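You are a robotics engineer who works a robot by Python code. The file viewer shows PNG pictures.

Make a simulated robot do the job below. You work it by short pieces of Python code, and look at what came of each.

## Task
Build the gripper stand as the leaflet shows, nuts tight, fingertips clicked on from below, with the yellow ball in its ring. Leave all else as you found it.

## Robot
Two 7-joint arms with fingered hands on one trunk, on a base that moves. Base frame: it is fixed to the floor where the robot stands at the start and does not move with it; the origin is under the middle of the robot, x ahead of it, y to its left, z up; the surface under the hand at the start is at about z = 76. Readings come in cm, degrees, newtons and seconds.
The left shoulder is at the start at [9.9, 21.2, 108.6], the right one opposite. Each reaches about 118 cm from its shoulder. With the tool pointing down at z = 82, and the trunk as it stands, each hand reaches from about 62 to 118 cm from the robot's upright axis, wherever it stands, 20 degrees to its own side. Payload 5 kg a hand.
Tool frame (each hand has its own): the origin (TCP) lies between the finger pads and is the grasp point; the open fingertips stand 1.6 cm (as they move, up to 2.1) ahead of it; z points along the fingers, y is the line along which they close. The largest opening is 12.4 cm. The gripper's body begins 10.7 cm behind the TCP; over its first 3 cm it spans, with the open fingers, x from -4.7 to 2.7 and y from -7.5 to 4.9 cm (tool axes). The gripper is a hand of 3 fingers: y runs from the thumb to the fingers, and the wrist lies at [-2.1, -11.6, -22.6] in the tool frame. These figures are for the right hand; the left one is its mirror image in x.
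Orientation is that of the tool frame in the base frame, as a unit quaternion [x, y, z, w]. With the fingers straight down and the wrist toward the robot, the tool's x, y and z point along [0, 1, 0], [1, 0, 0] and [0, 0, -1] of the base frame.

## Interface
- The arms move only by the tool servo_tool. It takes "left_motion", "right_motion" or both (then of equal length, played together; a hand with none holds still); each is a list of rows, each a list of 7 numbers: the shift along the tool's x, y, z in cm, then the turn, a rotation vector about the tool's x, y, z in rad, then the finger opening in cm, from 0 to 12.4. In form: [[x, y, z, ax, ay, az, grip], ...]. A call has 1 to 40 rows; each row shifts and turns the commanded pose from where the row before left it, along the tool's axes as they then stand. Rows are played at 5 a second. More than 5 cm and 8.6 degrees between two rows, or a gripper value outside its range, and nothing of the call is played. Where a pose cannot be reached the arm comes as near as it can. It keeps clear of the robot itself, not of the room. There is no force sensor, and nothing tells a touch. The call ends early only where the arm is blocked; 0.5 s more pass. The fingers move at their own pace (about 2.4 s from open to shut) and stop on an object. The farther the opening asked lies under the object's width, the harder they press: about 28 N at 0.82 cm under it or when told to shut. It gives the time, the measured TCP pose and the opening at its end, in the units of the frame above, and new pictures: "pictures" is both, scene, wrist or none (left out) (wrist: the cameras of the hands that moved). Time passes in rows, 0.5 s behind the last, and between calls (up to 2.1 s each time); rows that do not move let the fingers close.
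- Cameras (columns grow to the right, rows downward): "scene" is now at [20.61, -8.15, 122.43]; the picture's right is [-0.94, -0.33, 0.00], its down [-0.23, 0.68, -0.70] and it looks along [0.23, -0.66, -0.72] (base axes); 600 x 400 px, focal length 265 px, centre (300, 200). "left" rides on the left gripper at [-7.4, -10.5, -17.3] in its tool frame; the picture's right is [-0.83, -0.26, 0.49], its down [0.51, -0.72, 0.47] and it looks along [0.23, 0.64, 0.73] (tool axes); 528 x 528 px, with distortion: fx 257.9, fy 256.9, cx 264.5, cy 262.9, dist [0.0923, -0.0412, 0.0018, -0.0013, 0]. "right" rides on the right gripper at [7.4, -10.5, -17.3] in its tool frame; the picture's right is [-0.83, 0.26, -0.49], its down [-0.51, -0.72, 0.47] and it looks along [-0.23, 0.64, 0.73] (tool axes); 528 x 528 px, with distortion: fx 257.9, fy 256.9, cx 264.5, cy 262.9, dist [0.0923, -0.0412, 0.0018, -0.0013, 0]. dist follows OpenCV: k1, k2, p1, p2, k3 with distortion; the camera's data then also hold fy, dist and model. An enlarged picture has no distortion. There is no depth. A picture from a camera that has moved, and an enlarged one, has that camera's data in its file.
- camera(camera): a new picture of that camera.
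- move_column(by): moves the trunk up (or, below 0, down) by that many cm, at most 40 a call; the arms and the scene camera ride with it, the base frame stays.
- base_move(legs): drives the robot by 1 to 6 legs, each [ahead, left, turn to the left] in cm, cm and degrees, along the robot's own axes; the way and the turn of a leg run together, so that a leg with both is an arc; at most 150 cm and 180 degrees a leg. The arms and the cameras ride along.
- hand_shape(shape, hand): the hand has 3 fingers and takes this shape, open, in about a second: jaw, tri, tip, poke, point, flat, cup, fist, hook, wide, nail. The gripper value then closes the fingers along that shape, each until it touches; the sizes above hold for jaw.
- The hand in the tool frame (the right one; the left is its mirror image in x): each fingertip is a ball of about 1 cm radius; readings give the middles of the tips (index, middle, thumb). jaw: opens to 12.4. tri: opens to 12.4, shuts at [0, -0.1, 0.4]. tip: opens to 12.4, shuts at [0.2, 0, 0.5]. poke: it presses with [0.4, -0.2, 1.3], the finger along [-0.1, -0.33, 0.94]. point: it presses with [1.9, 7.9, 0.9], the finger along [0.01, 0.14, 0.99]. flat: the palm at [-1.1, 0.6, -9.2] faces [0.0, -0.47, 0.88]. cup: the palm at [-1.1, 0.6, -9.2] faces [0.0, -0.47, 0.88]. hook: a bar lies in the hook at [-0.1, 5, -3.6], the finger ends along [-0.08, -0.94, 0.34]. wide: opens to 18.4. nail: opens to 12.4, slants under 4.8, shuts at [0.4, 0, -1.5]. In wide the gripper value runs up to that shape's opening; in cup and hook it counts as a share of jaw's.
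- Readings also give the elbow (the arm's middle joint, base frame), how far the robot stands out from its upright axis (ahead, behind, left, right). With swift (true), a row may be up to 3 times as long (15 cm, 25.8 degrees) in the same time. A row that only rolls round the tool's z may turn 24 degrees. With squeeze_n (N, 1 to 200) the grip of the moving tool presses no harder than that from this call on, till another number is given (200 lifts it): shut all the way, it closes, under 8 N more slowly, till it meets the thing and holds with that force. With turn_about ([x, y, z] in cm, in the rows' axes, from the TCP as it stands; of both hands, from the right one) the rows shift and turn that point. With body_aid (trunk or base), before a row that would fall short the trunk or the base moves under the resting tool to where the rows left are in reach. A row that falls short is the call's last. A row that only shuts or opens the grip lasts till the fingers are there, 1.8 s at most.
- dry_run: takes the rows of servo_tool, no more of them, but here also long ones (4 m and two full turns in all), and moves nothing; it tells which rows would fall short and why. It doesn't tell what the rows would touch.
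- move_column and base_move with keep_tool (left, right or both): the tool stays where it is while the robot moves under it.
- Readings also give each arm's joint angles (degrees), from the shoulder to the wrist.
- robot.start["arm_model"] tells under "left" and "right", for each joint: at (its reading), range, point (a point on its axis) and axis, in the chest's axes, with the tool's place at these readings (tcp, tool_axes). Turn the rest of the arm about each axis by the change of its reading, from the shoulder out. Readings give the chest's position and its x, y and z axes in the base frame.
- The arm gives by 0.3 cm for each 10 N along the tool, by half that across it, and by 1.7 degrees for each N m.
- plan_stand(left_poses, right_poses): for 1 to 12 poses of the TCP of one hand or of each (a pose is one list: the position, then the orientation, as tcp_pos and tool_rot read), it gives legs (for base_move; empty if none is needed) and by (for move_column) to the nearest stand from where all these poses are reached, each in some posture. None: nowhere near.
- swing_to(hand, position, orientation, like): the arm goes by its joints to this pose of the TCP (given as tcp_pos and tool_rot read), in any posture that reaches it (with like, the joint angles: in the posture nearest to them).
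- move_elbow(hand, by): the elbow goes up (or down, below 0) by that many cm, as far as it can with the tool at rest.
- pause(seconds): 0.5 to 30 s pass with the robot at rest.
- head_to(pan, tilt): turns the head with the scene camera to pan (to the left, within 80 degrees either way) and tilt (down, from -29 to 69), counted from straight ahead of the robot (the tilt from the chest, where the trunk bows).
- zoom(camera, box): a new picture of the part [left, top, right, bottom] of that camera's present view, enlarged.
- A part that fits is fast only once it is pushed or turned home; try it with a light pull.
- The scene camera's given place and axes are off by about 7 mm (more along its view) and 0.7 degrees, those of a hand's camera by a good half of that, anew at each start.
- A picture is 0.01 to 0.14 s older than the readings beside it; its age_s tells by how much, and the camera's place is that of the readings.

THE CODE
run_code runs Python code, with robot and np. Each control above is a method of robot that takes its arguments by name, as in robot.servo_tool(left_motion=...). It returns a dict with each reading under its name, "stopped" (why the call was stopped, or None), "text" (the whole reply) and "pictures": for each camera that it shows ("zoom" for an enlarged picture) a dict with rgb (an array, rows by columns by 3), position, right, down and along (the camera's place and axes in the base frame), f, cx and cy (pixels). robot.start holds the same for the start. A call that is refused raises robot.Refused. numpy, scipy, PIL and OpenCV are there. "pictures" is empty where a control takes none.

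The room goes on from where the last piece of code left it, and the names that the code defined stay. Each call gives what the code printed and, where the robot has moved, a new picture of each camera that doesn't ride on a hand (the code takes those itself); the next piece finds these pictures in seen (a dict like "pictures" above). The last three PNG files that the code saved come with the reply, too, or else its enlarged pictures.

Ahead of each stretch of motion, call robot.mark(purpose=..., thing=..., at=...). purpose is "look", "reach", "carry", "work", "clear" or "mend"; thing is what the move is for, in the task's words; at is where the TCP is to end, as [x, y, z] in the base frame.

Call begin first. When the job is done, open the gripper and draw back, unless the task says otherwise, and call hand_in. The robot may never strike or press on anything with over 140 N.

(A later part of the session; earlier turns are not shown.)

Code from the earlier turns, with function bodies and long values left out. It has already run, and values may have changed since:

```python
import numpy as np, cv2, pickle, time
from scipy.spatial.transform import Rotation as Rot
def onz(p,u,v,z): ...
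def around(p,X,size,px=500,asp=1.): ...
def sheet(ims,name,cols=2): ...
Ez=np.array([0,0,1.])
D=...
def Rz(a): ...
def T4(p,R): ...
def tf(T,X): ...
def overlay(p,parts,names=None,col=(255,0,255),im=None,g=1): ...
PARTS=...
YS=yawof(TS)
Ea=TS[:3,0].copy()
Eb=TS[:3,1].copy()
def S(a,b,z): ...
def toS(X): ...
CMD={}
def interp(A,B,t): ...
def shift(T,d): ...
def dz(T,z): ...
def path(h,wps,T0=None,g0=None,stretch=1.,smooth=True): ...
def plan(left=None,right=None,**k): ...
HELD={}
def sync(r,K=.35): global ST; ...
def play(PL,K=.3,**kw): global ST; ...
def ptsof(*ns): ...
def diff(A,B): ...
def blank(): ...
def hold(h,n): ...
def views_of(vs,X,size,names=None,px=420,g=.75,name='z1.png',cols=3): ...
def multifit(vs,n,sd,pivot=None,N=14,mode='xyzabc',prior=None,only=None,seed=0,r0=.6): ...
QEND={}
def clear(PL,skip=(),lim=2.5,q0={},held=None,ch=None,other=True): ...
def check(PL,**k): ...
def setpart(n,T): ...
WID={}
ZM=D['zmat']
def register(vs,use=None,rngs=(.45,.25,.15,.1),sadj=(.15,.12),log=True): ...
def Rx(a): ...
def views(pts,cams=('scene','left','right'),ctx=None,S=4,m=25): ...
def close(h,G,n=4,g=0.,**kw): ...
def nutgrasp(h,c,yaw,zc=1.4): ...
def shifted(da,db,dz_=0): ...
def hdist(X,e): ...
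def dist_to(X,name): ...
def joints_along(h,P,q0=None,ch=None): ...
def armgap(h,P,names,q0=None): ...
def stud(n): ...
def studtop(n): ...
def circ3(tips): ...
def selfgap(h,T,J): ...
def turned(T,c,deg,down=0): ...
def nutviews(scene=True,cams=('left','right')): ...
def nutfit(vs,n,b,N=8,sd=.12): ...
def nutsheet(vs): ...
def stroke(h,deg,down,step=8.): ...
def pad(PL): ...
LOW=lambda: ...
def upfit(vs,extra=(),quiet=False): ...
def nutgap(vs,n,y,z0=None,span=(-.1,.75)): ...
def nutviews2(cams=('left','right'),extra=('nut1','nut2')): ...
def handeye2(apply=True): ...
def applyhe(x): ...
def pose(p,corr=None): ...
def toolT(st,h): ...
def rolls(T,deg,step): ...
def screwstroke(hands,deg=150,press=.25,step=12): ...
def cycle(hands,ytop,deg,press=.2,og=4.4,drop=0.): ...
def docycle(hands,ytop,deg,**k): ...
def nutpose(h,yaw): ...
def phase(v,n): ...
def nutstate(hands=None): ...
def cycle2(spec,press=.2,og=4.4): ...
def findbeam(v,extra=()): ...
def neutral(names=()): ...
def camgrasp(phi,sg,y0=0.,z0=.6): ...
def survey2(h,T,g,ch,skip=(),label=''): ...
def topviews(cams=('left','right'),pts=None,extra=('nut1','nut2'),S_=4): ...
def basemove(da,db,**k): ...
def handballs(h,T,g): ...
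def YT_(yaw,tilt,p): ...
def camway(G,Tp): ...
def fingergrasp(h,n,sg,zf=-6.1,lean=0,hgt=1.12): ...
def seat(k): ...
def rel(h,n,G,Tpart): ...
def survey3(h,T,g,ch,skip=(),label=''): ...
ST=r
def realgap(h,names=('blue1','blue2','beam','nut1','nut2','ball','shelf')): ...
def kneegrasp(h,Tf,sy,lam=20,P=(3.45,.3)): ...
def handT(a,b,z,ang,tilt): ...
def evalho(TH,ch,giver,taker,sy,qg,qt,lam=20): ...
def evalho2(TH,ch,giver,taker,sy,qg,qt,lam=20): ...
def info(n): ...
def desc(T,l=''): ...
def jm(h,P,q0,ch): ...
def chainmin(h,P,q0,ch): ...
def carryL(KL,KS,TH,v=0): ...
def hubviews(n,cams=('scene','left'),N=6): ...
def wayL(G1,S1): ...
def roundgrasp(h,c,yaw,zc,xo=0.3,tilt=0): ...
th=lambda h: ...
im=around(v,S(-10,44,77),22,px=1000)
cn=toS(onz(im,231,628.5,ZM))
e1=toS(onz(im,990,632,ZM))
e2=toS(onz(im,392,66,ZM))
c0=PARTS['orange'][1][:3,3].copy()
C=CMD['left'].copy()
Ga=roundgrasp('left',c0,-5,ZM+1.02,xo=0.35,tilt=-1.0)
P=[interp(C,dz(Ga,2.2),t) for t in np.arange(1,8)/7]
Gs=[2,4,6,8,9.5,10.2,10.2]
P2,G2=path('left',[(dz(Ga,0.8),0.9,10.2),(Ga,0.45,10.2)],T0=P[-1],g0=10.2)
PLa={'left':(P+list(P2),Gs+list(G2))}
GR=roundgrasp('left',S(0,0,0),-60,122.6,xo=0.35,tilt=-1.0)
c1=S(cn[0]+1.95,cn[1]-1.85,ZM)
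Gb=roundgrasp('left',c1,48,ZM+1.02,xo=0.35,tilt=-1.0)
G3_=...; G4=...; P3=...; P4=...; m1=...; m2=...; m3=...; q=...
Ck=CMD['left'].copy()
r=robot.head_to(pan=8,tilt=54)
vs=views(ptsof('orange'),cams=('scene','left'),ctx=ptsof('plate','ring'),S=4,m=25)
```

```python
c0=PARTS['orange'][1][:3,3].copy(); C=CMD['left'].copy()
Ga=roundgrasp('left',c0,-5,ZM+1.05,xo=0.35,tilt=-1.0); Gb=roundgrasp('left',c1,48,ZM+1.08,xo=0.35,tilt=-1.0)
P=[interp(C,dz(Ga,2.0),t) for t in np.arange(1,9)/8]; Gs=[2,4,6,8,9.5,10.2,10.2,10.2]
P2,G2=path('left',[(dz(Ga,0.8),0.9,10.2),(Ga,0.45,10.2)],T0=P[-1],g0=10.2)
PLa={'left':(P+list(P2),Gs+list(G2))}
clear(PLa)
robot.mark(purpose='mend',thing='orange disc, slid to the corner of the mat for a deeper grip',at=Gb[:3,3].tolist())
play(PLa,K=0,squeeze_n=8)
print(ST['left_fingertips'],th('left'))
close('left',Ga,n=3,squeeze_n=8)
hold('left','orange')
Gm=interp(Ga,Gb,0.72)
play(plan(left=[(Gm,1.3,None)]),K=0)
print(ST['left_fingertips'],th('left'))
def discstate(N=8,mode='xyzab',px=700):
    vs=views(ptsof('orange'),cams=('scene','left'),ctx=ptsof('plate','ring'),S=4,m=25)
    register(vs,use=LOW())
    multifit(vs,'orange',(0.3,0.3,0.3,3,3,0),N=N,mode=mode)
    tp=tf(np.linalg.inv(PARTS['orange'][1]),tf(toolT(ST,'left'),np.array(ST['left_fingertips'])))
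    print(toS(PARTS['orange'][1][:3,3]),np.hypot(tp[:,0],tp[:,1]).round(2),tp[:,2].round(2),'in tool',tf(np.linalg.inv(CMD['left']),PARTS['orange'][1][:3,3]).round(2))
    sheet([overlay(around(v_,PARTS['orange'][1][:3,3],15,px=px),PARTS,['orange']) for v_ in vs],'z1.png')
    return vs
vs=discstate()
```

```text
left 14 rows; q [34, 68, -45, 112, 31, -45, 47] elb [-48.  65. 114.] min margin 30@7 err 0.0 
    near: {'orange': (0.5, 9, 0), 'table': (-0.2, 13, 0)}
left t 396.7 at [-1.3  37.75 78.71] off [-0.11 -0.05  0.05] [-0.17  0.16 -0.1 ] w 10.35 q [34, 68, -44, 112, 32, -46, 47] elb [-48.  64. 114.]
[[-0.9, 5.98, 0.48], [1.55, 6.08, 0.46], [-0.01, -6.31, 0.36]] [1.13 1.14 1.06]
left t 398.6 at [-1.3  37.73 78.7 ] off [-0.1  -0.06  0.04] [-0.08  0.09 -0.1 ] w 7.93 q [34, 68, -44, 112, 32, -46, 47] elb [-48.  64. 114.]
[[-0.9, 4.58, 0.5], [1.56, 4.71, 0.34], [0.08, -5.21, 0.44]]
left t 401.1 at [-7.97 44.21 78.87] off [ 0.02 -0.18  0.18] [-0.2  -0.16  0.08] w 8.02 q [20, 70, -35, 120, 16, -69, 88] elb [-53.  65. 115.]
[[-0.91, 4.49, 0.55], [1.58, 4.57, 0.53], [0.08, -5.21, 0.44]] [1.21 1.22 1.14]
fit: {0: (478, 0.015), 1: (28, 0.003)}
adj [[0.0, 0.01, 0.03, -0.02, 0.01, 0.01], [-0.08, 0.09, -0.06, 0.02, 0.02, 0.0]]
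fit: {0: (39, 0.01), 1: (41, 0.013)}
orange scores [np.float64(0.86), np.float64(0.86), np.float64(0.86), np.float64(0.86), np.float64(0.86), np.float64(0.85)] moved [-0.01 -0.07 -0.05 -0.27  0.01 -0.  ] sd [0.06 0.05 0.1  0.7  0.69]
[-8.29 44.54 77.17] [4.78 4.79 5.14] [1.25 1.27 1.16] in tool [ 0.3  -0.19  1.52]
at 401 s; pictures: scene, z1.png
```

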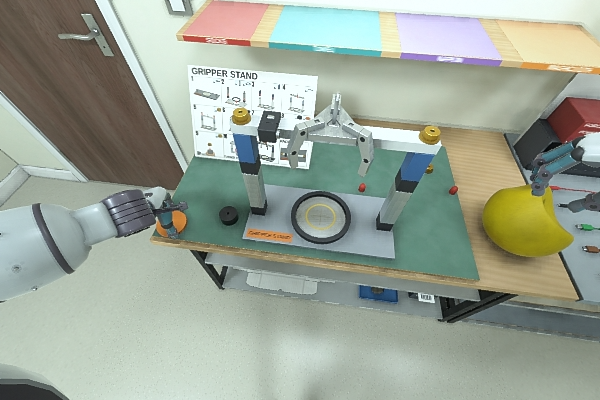

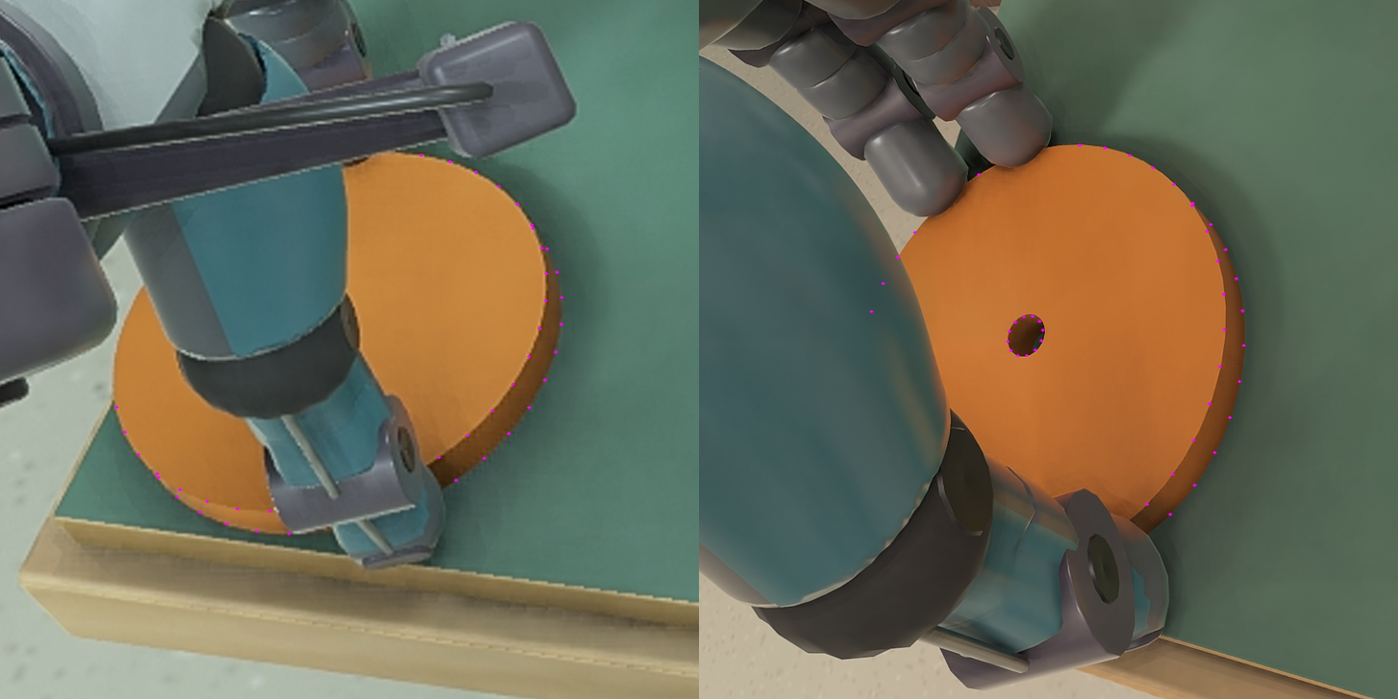

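```python
hold('left','orange')
Gb2=shift(Gb,np.r_[(c1-tf(Gb@HELD['left'][1],np.zeros(3)))[:2],-0.1])
play(plan(left=[(Gb2,1.0,None)]),K=0)
print(ST['left_fingertips'],th('left'))
vs=discstate()
print(np.array([toS(x) for x in tf(toolT(ST,'left'),np.array(ST['left_fingertips']))]).round(2))
```

```text
left t 402.5 at [-10.63  47.08  78.84] off [0.01 0.06 0.25] [-0.27 -0.27 -0.03] w 8.11 q [17, 70, -32, 121, 16, -78, 99] elb [-53.  65. 115.]
[[-0.81, 4.62, 0.48], [1.58, 4.57, 0.53], [-0.14, -5.31, 0.36]] [1.25 1.19 1.2 ]
fit: {0: (479, 0.015)}
adj [[-0.0, 0.02, 0.04, -0.02, 0.01, 0.01], [0.0, 0.0, 0.0, 0.0, 0.0, 0.0]]
fit: {0: (40, 0.019), 1: (42, 0.011)}
orange scores [np.float64(0.83), np.float64(0.82), np.float64(0.82), np.float64(0.82), np.float64(0.82), np.float64(0.6)] moved [-0.02  0.    0.18 -0.6   0.58 -0.01] sd [0.05 0.05 0.09 0.68 0.6 ]
[-10.99  47.1   77.26] [4.96 4.95 5.11] [1.27 1.21 1.05] in tool [ 0.32 -0.2   1.34]
[[ -6.92  49.97  78.45]
 [ -8.73  51.53  78.38]
 [-14.08  43.05  78.39]]
at 403 s; pictures: scene, z1.png
```

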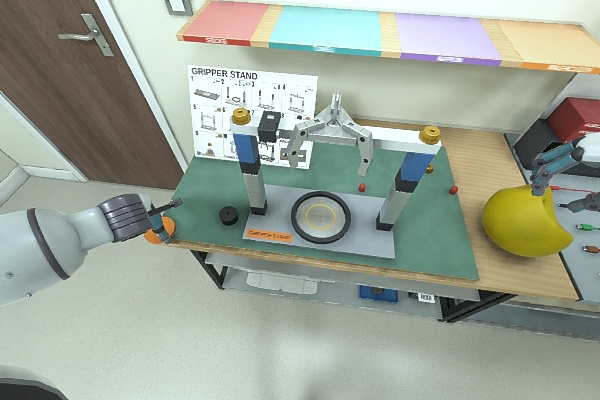

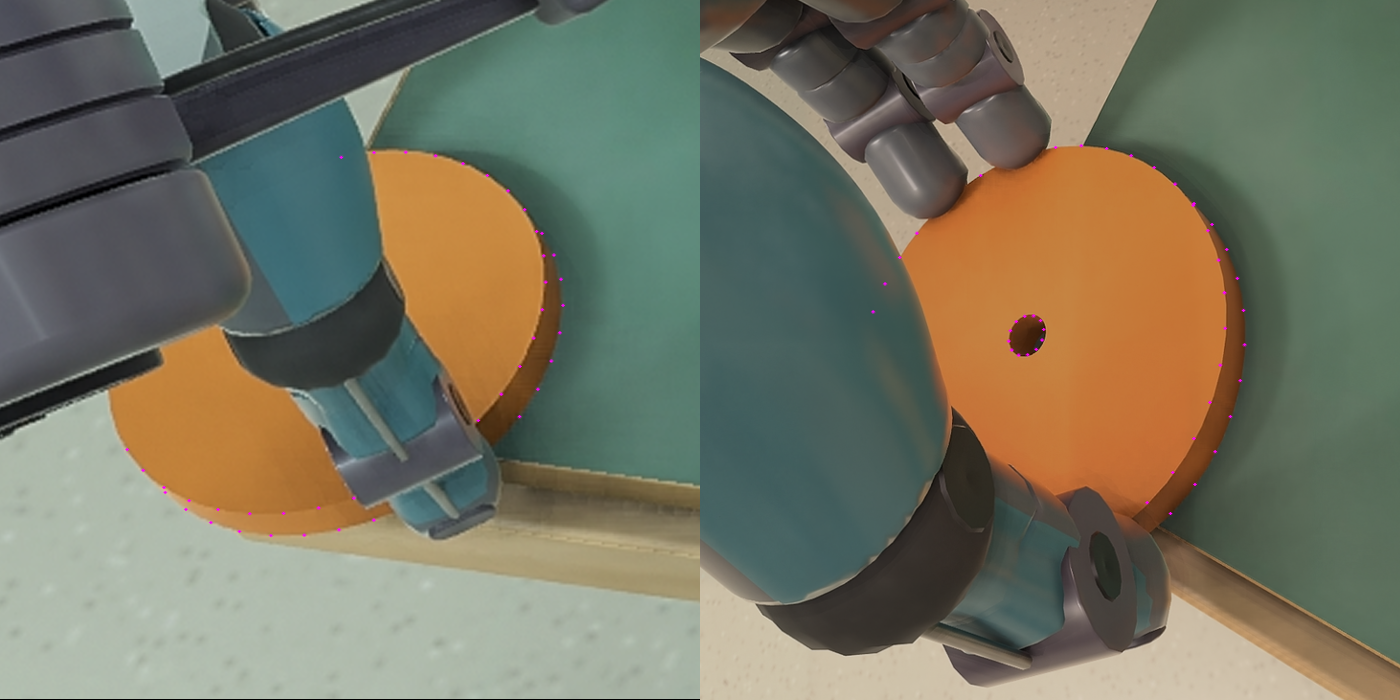

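```python
HELD.pop('left',None)
c=PARTS['orange'][1][:3,3].copy(); setpart('orange',T4(np.r_[c[:2],ZM],np.eye(3)))
C=CMD['left'].copy()
Gd=roundgrasp('left',c,48,ZM+0.33,xo=0.35,tilt=-1.0)
A=dz(C,0.2)
P=[A,A,A,interp(A,Gd,0.35),interp(A,Gd,0.75),Gd]; Gs=[8.9,9.5,9.8,9.8,9.8,9.8]
robot.mark(purpose='reach',thing='orange disc, by its rim',at=Gd[:3,3].tolist())
play({'left':(P,Gs)},K=0,squeeze_n=15)
print(ST['left_fingertips'],th('left'))
close('left',Gd,n=3,squeeze_n=15)
print(th('left'))
vs=discstate()
```

```text
left t 404.6 at [-10.73  46.93  77.98] off [-0.07 -0.02  0.04] [-0.1  -0.08 -0.03] w 9.99 q [16, 69, -32, 121, 15, -78, 99] elb [-54.  65. 114.]
[[-0.95, 5.77, 0.52], [1.59, 5.81, 0.55], [0.07, -6.0, 0.37]] [0.37 0.33 0.31]
left t 406.4 at [-10.72  46.93  77.98] off [-0.06 -0.02  0.04] [-0.21 -0.05 -0.03] w 7.82 q [16, 69, -32, 121, 15, -78, 99] elb [-54.  65. 114.]
[[-0.91, 4.71, 0.46], [1.7, 4.8, 0.49], [-0.08, -5.08, 0.34]]
[0.4  0.37 0.37]
fit: {0: (515, 0.016), 1: (40, 0.006)}
adj [[-0.01, 0.02, 0.02, -0.03, 0.01, 0.02], [-0.14, -0.18, -0.07, -0.04, 0.02, 0.01]]
fit: {0: (37, 0.068), 1: (40, 0.008)}
orange scores [np.float64(0.62), np.float64(0.61), np.float64(0.61), np.float64(0.61), np.float64(0.58), np.float64(0.43)] moved [-0.01 -0.01  0.03 -0.37  0.63  0.  ] sd [0.06 0.07 0.1  0.84 0.77]
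[-11.    47.09  77.23] [4.94 5.07 5.02] [0.43 0.39 0.28] in tool [ 0.34 -0.14  0.72]
at 406 s; pictures: scene, z1.png
```

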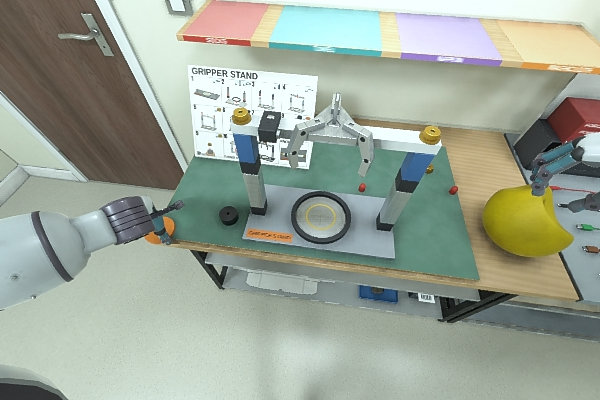

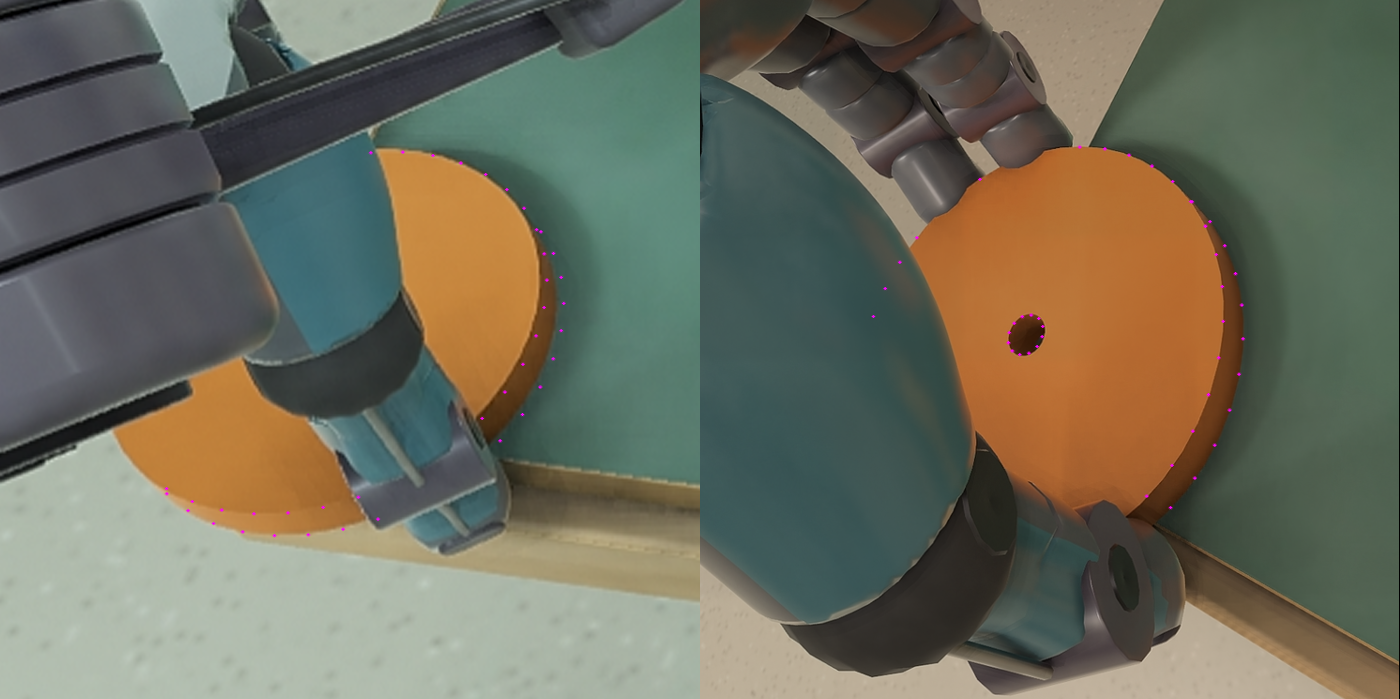

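```python
hold('left','orange'); WID['left']=8.0
robot.mark(purpose='carry',thing='orange disc onto the rod',at=S(0,0,122.6).tolist())
m1=interp(Gd,GR,0.12); m1[:3,3]=Gd[:3,3]+3.0*Ez+4*Ea-3*Eb
play(plan(left=[(dz(Gd,1.2),0.6,None),(m1,1.5,None)]),K=0)
print(ST['left_fingertips'],th('left'))
vs=discstate()
```

```text
left t 408.4 at [-6.78 43.95 81.07] off [-0.12 -0.    0.13] [-0.31 -0.13 -0.15] w 7.81 q [22, 69, -34, 121, 18, -73, 87] elb [-52.  65. 114.]
[[-0.91, 4.71, 0.46], [1.7, 4.8, 0.49], [-0.08, -5.08, 0.34]] [3.5  3.46 3.46]
fit: {0: (477, 0.015), 1: (32, 0.005)}
adj [[-0.0, 0.01, 0.03, -0.01, 0.01, 0.02], [-0.04, 0.03, -0.02, 0.01, 0.01, -0.0]]
fit: {0: (38, 0.007), 1: (40, 0.008)}
orange scores [np.float64(0.93), np.float64(0.93), np.float64(0.93), np.float64(0.92), np.float64(0.92), np.float64(0.92)] moved [ 0.1   0.21  0.01  0.51 -0.45  0.01] sd [0.06 0.05 0.1  0.64 0.66]
[-6.86 44.37 80.24] [4.72 4.81 5.27] [0.47 0.41 0.41] in tool [0.46 0.07 0.71]
at 408 s; pictures: scene, z1.png
```

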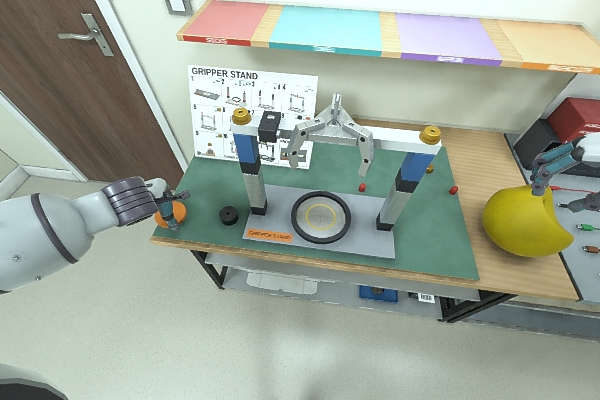

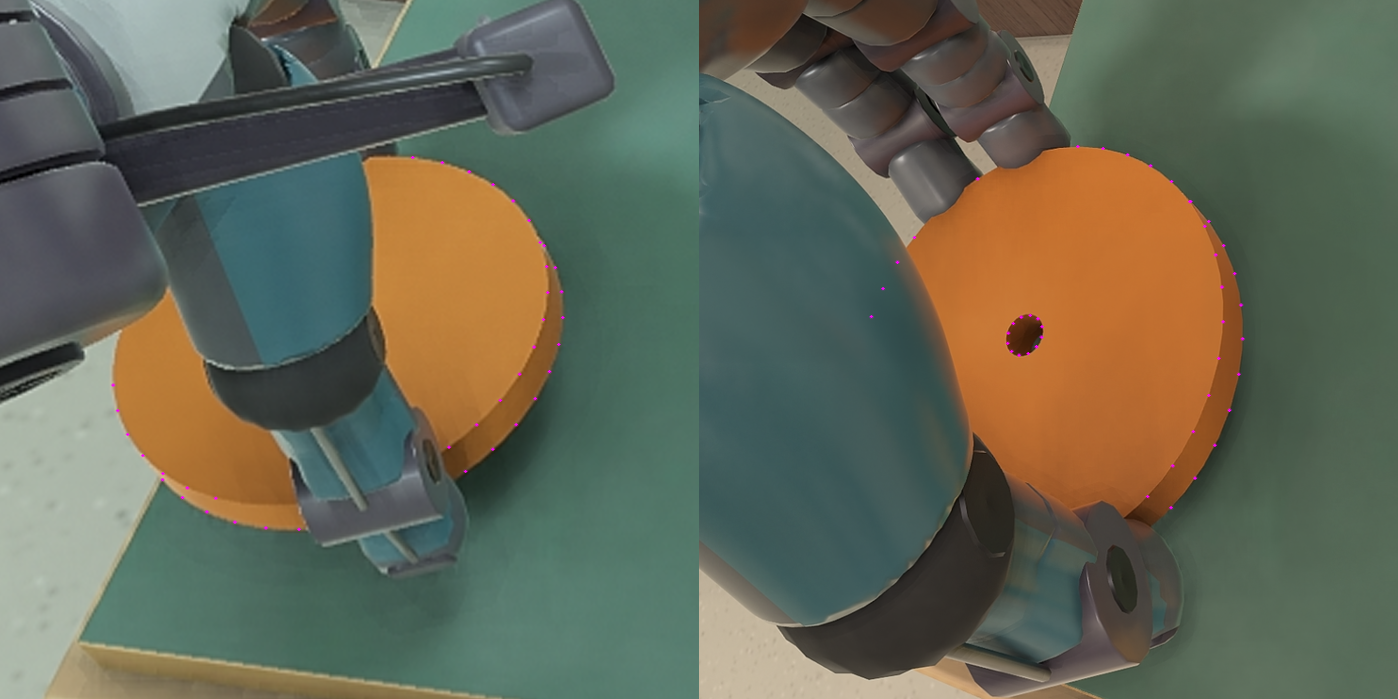

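```python
hold('left','orange')
def rodtop(): return tf(PARTS['beam'][1],np.array([0,0,D['bm_h']+D['rod_h']]))
print(toS(rodtop()))
C=CMD['left'].copy()
def overrod(h,yaw,zb):
    Hh=HELD[h][1]; R=YT_(yaw,0,S(0,0,0))[:3,:3]
    ax=R@Hh[:3,2]; v_=np.cross(ax,Ez); R=Rot.from_rotvec(v_).as_matrix()@R
    p=np.r_[rodtop()[:2],zb]-R@Hh[:3,3]
    return T4(p,R)
ZT=rodtop()[2]
GR=overrod('left',-82,ZT+0.9)
m2=interp(C,GR,0.6); m2[:3,3]=S(-1,39,103)
m3=interp(C,GR,0.92); m3[:3,3]=S(0,25,122.5)
PL=plan(left=[(m2,3,None),(m3,3,None),(shift(dz(GR,1.3),7*Eb),3,None),(GR,1.8,None)])
check(PL,lim=4)
m_,Q=chainmin('left',PL['left'][0],None,None); print(m_,np.abs(np.diff(Q,axis=0)).max(0).round())
play(PL)
print(ST['left_fingertips'])
def rodviews(n,cams=('scene','left'),N=6,mode='xyzab',sd=(0.2,0.2,0.2,2,2,0)):
    vs=views(np.vstack([ptsof(n),ptsof('hub','fing1','fing2','fing3')]),cams=cams,ctx=ptsof('beam','ring'),S=4,m=20)
    register(vs,use=LOW()+['beam'] if isinstance(LOW(),list) else tuple(LOW())+('beam',))
    upfit(vs,extra=('nut1','nut2'))
    multifit(vs,n,sd,N=N,mode=mode)
    T=PARTS[n][1]; print(n,'off rod top',(toS(T[:3,3])-toS(rodtop())).round(2),'tilt',np.degrees(Rz(-YS)@T[:3,2])[:2].round(1))
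    return vs
vs=rodviews('orange')
views_of(vs,S(0,0,119),16,names=['orange','hub','beam','fing2','fing3'],px=700,cols=2)
```

```text
[ -0.05   0.01 120.62]
30 rows; every row is in reach
left 30 rows; q [85, 32, -45, 111, 90, -89, -11] elb [-17.  44. 119.] min margin 20@4 err 0.0 
    near: {'table': (2.7, 0, 0), 'table/held': (3.5, 0, 9), 'nut1': (2.3, 16, 0), 'beam': (0.8, 26, 0), 'nut1/held': (3.3, 16, 9), 'blue2': (2.9, 16, 0), 'beam/held': (1.5, 26, 9)}
24.14182926572667 [ 4.  3.  2.  2.  9.  5. 13.]
left t 414.9 at [ -0.48   0.19 122.36] off [0.03 0.16 0.13] [0.04 0.27 0.24] w 7.74 q [85, 32, -45, 110, 90, -90, -11] elb [-17.  44. 119.]
[[-0.98, 4.61, 0.53], [1.7, 4.8, 0.49], [-0.08, -5.08, 0.34]]
fit: {0: (691, 0.014), 1: (290, 0.014)}
adj [[-0.0, 0.01, 0.05, -0.0, 0.02, -0.0], [-0.03, -0.03, -0.02, -0.08, 0.02, 0.02]]
beam moved [ 0.01 -0.01  0.   -0.02  0.05 -0.03] now [  0.01   0.   110.23]
fit: {0: (57, 0.005), 1: (39, 0.008)}
orange scores [np.float64(0.92), np.float64(0.92), np.float64(0.92), np.float64(0.92), np.float64(0.92), np.float64(0.92)] moved [-0.03  0.32  0.    0.02  1.34  0.01] sd [0.02 0.02 0.02 0.35 0.24]
orange off rod top [-0.03  0.38  0.94] tilt [ 1.4 -0. ]
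at 415 s; pictures: scene, z1.png
```

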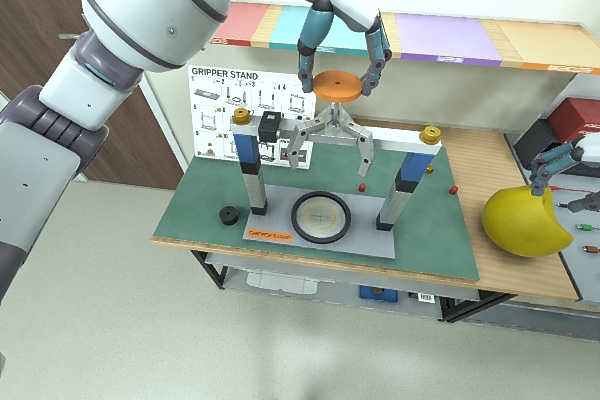

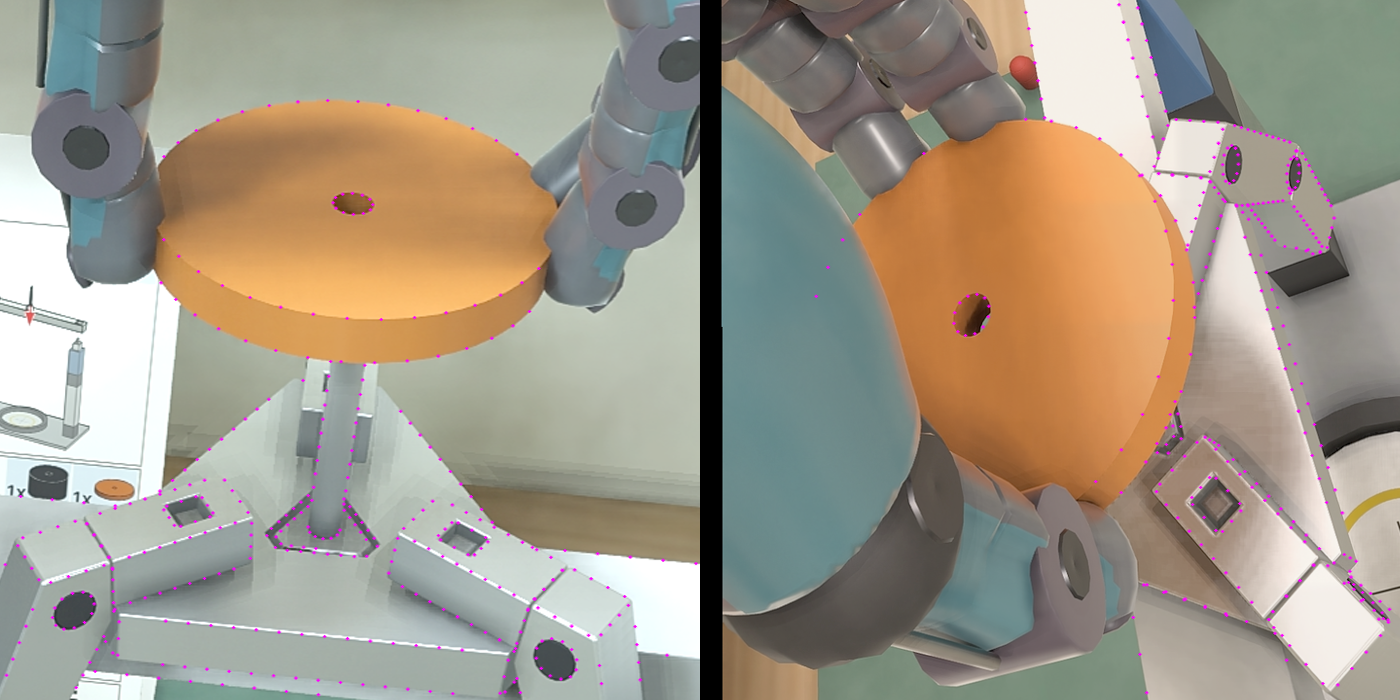

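```python
hold('left','orange'); ZT=rodtop()[2]
GR=overrod('left',-82,ZT+0.25)
play(plan(left=[(GR,0.3,None)]),K=0)
vs=rodviews('orange'); print(ST['left_fingertips'])
blank()
```

```text
left t 416.0 at [ -0.45  -0.3  121.62] off [ 0.03 -0.    0.05] [ 0.09  0.33 -0.33] w 7.74 q [84, 32, -45, 111, 88, -88, -12] elb [-17.  44. 119.]
fit: {0: (685, 0.013), 1: (290, 0.012)}
adj [[0.01, 0.0, 0.05, 0.0, 0.02, 0.0], [0.03, -0.0, 0.01, -0.01, 0.05, 0.0]]
beam moved [ 0.   -0.01  0.01  0.01  0.    0.  ] now [  0.01  -0.   110.23]
fit: {0: (58, 0.004), 1: (40, 0.01)}
orange scores [np.float64(0.92), np.float64(0.92), np.float64(0.92), np.float64(0.92), np.float64(0.92), np.float64(0.92)] moved [ 0.08 -0.1  -0.09 -0.13  0.01 -0.  ] sd [0.02 0.02 0.02 0.35 0.25]
orange off rod top [ 0.08 -0.09  0.16] tilt [0.  0.1]
[[-0.98, 4.61, 0.53], [1.7, 4.8, 0.49], [-0.08, -5.08, 0.34]]
at 416 s; pictures: scene
```

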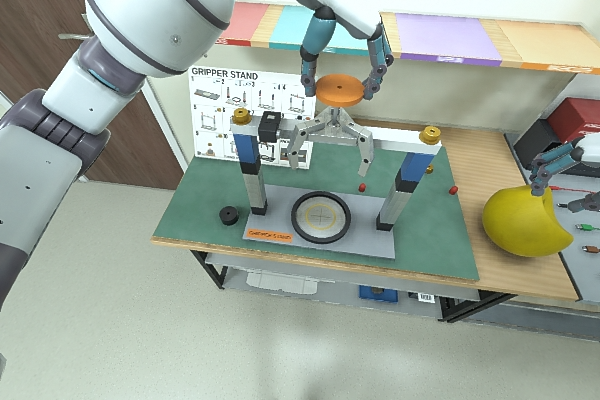

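```python
hold('left','orange'); ZT=rodtop()[2]
G0=overrod('left',-82,ZT+0.1)
robot.mark(purpose='work',thing='orange disc down the rod',at=dz(G0,-5)[:3,3].tolist())
play({'left':([G0,dz(G0,-0.2),dz(G0,-0.45),dz(G0,-0.7)],[0]*4)},K=0)
vs=rodviews('orange',sd=(0.15,0.15,0.3,2,2,0),N=8); print(ST['left_fingertips'])
views_of(vs,S(0,0,119),14,names=['orange','hub','beam'],px=600,cols=2)
```

```text
left t 417.3 at [ -0.57  -0.24 120.82] off [-0.01 -0.03  0.01] [-0.13  0.2  -0.22] w 7.74 q [83, 32, -45, 111, 88, -88, -12] elb [-17.  44. 118.]
fit: {0: (679, 0.013), 1: (276, 0.012)}
adj [[0.04, 0.0, 0.09, 0.0, 0.05, 0.0], [-0.01, -0.04, 0.09, 0.01, 0.01, -0.0]]
beam moved [ 0.   -0.01  0.    0.01  0.02  0.04] now [  0.01  -0.02 110.24]
fit: {0: (58, 0.004), 1: (40, 0.005)}
orange scores [np.float64(0.93), np.float64(0.93), np.float64(0.93), np.float64(0.93), np.float64(0.93), np.float64(0.93)] moved [-0.02 -0.04  0.04 -0.16  0.07  0.  ] sd [0.02 0.02 0.02 0.35 0.25]
orange off rod top [-0.03 -0.03 -0.57] tilt [0.1 0.2]
[[-0.98, 4.61, 0.53], [1.7, 4.8, 0.49], [-0.08, -5.08, 0.34]]
at 417 s; pictures: scene, z1.png
```

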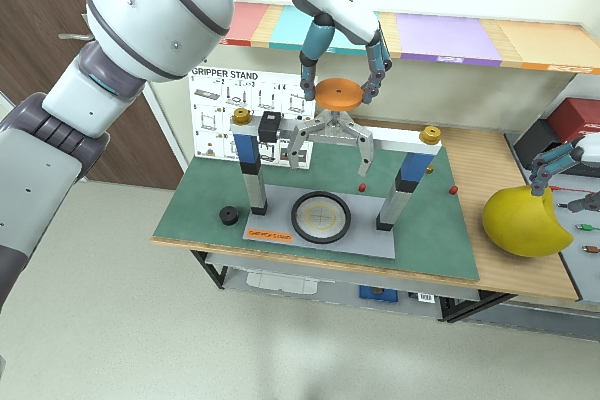

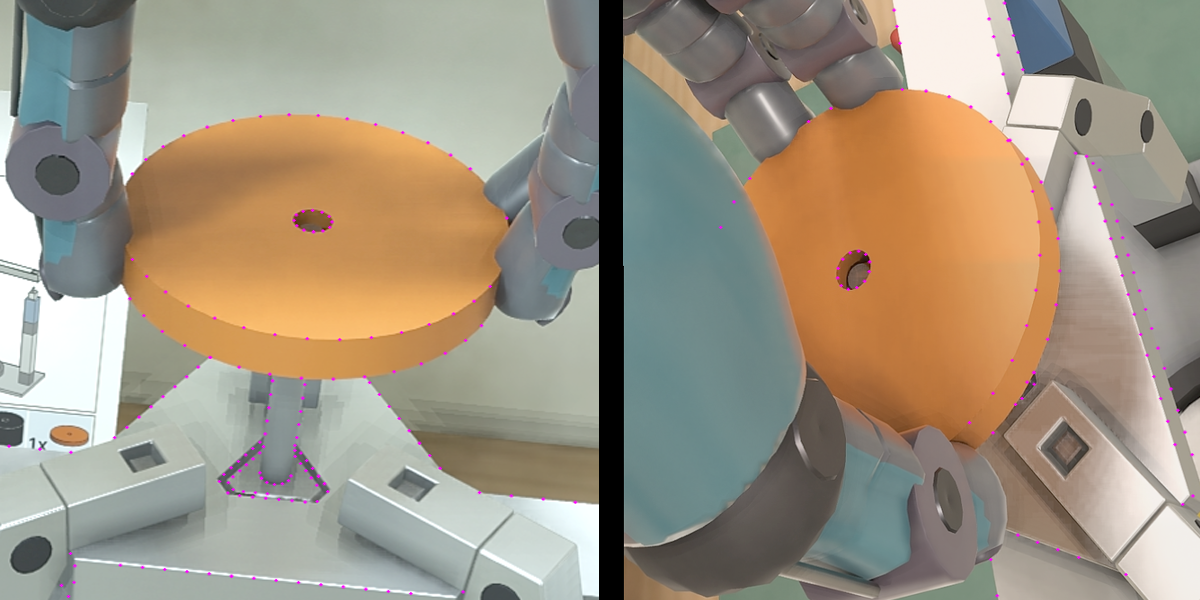

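```python
hold('left','orange')
ZF=seat(0)[2,3]+D['f_h']; print(ZF)
C=CMD['left'].copy(); dzz=ZF-PARTS['orange'][1][2,3]
PL=plan(left=[(dz(C,dzz+0.8),0.8,None),(dz(C,dzz-0.03),0.35,None)])
clear(PL,lim=1.5,skip=('orange',))
play(PL,K=0)
vs=rodviews('orange',sd=(0.1,0.1,0.3,2,2,0),N=8); print(ST['left_fingertips'],PARTS['orange'][1][2,3]-ZF)
for n,k in (('fing3',120),('fing2',240)):
    multifit(vs,n,(0.1,0.1,0.1,2,2,1),N=6); print(n,'rel to seat',diff(seat(k),PARTS[n][1]))
views_of(vs,S(0,0,115),18,names=['orange','hub','fing2','fing3'],px=700,cols=2)
```

```text
115.42089654318025
left 10 rows; q [79, 33, -47, 113, 85, -85, -14] elb [-19.  45. 115.] min margin 27@0 err 0.0 
    near: {'beam/held': (-0.0, 9, 9), 'hub': (-0.1, 9, 0), 'fing2': (0.2, 9, 0), 'fing3': (-0.6, 9, 0), 'hub/held': (0.3, 9, 9), 'fing1/held': (-0.1, 9, 9), 'fing2/held': (-0.1, 9, 9), 'fing3/held': (-0.2, 9, 9)}
left t 419.7 at [ -0.5   -0.39 116.31] off [ 0.06 -0.19  0.17] [-0.04  0.34 -0.45] w 7.81 q [80, 33, -47, 112, 86, -85, -14] elb [-18.  45. 116.]
fit: {0: (669, 0.013), 1: (293, 0.013)}
adj [[0.07, 0.0, 0.11, 0.0, 0.09, 0.0], [-0.05, -0.07, 0.09, -0.02, 0.06, -0.02]]
beam moved [ 0.   -0.01  0.   -0.02  0.02  0.01] now [  0.01  -0.03 110.24]
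fit: {0: (54, 0.006), 1: (37, 0.005)}
orange scores [np.float64(0.94), np.float64(0.94), np.float64(0.94), np.float64(0.94), np.float64(0.94), np.float64(0.43)] moved [ 0.07 -0.03  0.16  0.   -0.37  0.  ] sd [0.02 0.02 0.03 0.36 0.29]
orange off rod top [ 0.04 -0.04 -5.09] tilt [-0.3  0.2]
[[-0.97, 4.73, 0.52], [1.7, 4.8, 0.49], [0.09, -5.1, 0.46]] 0.1255255823209751
fit: {0: (150, 0.018), 1: (115, 0.014)}
fing3 scores [np.float64(0.77), np.float64(0.77), np.float64(0.77), np.float64(0.77), np.float64(0.77), np.float64(0.67)] moved [-0.06 -0.07 -0.12  2.77  2.07 -1.18] sd [0.03 0.01 0.03 0.14 0.26 0.42]
fing3 rel to seat [-0.07 -0.04  0.06 -0.39 -0.22 -0.96]
fit: {0: (153, 0.014), 1: (124, 0.009)}
fing2 scores [np.float64(0.74), np.float64(0.74), np.float64(0.74), np.float64(0.74), np.float64(0.74), np.float64(0.74)] moved [-0.02 -0.04 -0.09 -2.96  0.9  -0.67] sd [0.02 0.03 0.02 0.2  0.2  0.49]
fing2 rel to seat [-0.04  0.05  0.05  0.53 -0.93 -0.52]
at 420 s; pictures: scene, z1.png
```

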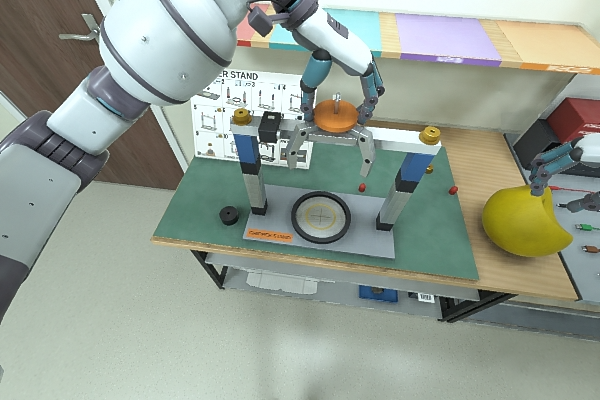

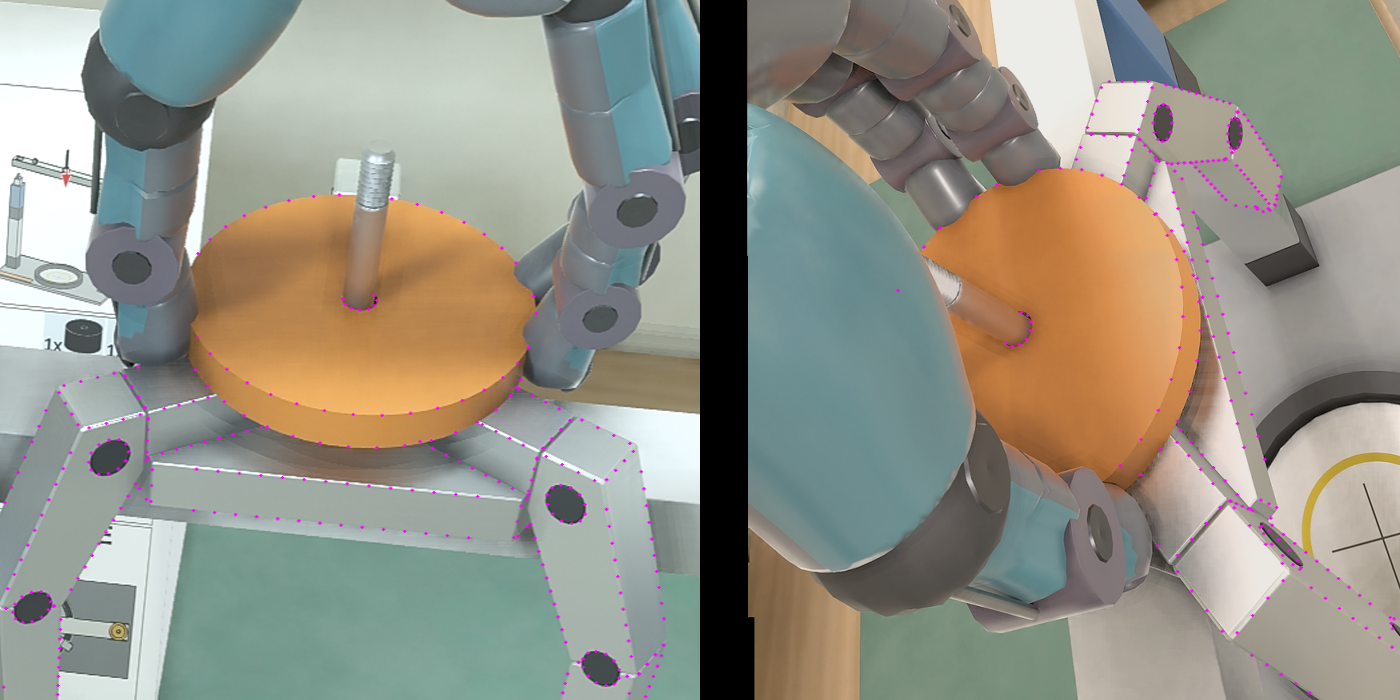

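```python
HELD.pop('left',None); C=CMD['left'].copy()
A=dz(C,0.15)
P=[A,A,dz(A,0.3)]; Gs=[8.8,9.5,9.8]
GS=roundgrasp('left',PARTS['spacer'][1][:3,3],-30,ZM+1.6,xo=0.45,tilt=-1.0)
w1=dz(A,4); w2=shift(dz(A,7.5),5*Eb)
w3=interp(C,GS,0.3); w3[:3,3]=S(-3,24,121.5)
w4=interp(C,GS,0.7); w4[:3,3]=S(-5,32,104)
P2,G2=path('left',[(w1,1.8,9.8),(w2,3,9.5),(w3,4,8),(w4,4,7.5),(dz(GS,7),3.5,7.5)],T0=P[-1],g0=9.8)
PLl=(P+list(P2),Gs+list(G2))
GN=nutgrasp('right',PARTS['nut3'][1][:3,3],30); desc(GN)
r1=interp(CMD['right'],GN,0.5); r1[:3,3]=S(12,-38,99)
PLr=path('right',[(r1,2,None),(dz(GN,7),1.6,5.0)])
PL=pad({'left':PLl,'right':PLr})
check(PL,lim=3)
blank()
```

```text
p [ 26.5 -36.   79. ] x [-0.5   0.87  0.  ] y [0.87 0.5  0.  ] z [ 0.  0. -1.]
26 rows; every row is in reach
left 26 rows; q [34, 64, -38, 121, 49, -51, 17] elb [-47.  63. 112.] min margin 20@18 err 0.0 
    near: {'beam': (0.9, 7, 0), 'nut1/arm': (6.0, 3, 5), 'orange': (-0.1, 0, 0), 'hub': (0.1, 0, 0), 'fing2': (0.5, 0, 0), 'fing3': (-0.3, 0, 0), 'nut1': (0.9, 14, 0), 'blue2': (2.0, 14, 0), 'grey1': (1.4, 24, 1)}
right 26 rows; q [62, 37, -34, 66, 62, -61, -24] elb [-27. -48. 107.] min margin 29@0 err 0.0 
    near: {'ball/arm': (5.8, 25, 5)}
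at 420 s; pictures: scene
```

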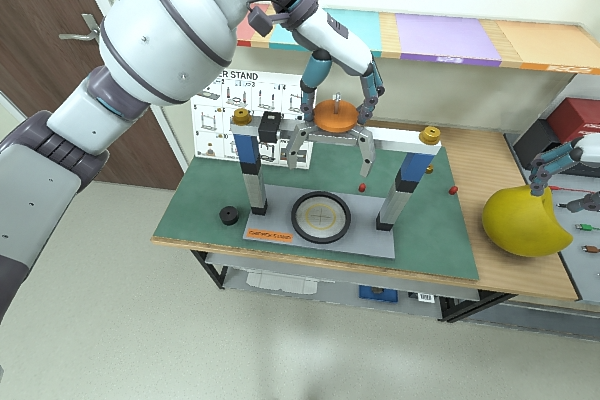

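```python
GS=roundgrasp('left',PARTS['spacer'][1][:3,3],-8,ZM+1.6,xo=0.45,tilt=-1.0)
w1=dz(A,4.5); w2=shift(dz(A,8.2),4*Eb)
w3=interp(C,GS,0.35); w3[:3,3]=S(-4,28,121.5)
w4=interp(C,GS,0.8); w4[:3,3]=S(-5,33,103)
P2,G2=path('left',[(w1,1.8,9.8),(w2,3,9.5),(w3,4,8),(w4,4,7.5),(dz(GS,7),3.5,7.5)],T0=P[-1],g0=9.8)
PL=pad({'left':(P+list(P2),Gs+list(G2)),'right':PLr})
clear(PL,lim=3)
robot.mark(purpose='reach',thing='black spacer (left hand) and last nut (right hand), after letting go of the disc',at=GS[:3,3].tolist())
play(PL,squeeze_n=200)
vs=views(ptsof('spacer'),cams=('scene','left'),ctx=ptsof('plate','ring'),S=4,m=25)
register(vs,use=LOW()); multifit(vs,'spacer',(0.2,0.2,0.0,0,0,0),N=5,mode='xy')
vn=views(ptsof('nut3'),cams=('scene','right'),ctx=ptsof('plate','ring'),S=4,m=25)
register(vn,use=LOW()); multifit(vn,'nut3',(0.2,0.2,0.0,0,0,0),N=5,mode='xy')
ims=[overlay(around(vs[1],PARTS['spacer'][1][:3,3],10,px=500),PARTS,['spacer']),overlay(around(vn[1],PARTS['nut3'][1][:3,3],10,px=500),PARTS,['nut3']),overlay(around(vs[0],S(0,0,114),20,px=500),PARTS,['orange'])]
sheet(ims,'z1.png',cols=3)
```

```text
left 26 rows; q [35, 62, -40, 125, 30, -62, 48] elb [-47.  62. 111.] min margin 14@19 err 0.0 
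    near: {'beam': (1.4, 7, 0), 'nut1/arm': (6.0, 3, 5), 'orange': (-0.1, 0, 0), 'hub': (0.1, 0, 0), 'fing2': (0.5, 0, 0), 'fing3': (-0.3, 0, 0)}
right 26 rows; q [62, 37, -34, 66, 62, -61, -24] elb [-27. -48. 107.] min margin 29@0 err 0.0 
    near: {'ball/arm': (5.8, 25, 5)}
left t 425.6 at [-3.42 27.44 86.44] off [ 0.14 -0.04  0.23] [-0.3   0.15  0.  ] w 7.57 q [35, 62, -40, 125, 31, -62, 47] elb [-46.  62. 111.]
right t 425.6 at [ 26.55 -36.03  86.14] off [ 0.08 -0.03  0.09] [ 0.3   0.12 -0.04] w 4.95 q [62, 36, -32, 66, 62, -62, -24] elb [-26. -48. 107.]
fit: {0: (472, 0.016), 1: (292, 0.013)}
adj [[-0.02, 0.02, 0.04, -0.01, 0.01, 0.02], [-0.09, 0.02, -0.04, -0.09, -0.02, 0.02]]
fit: {0: (66, 0.007), 1: (59, 0.008)}
spacer scores [np.float64(0.8), np.float64(0.8), np.float64(0.8), np.float64(0.8), np.float64(0.8)] moved [ 0.01 -0.01  0.    0.    0.    0.  ] sd [0.01 0.01]
fit: {0: (550, 0.015), 1: (123, 0.013)}
adj [[0.01, 0.01, 0.04, 0.0, 0.02, -0.01], [0.05, -0.05, -0.04, -0.01, 0.01, 0.05]]
fit: {0: (51, 0.007), 1: (77, 0.01)}
nut3 scores [np.float64(0.88), np.float64(0.88), np.float64(0.87), np.float64(0.87), np.float64(0.87)] moved [ 0.01 -0.    0.    0.    0.    0.  ] sd [0.01 0.01]
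at 426 s; pictures: scene, z1.png
```

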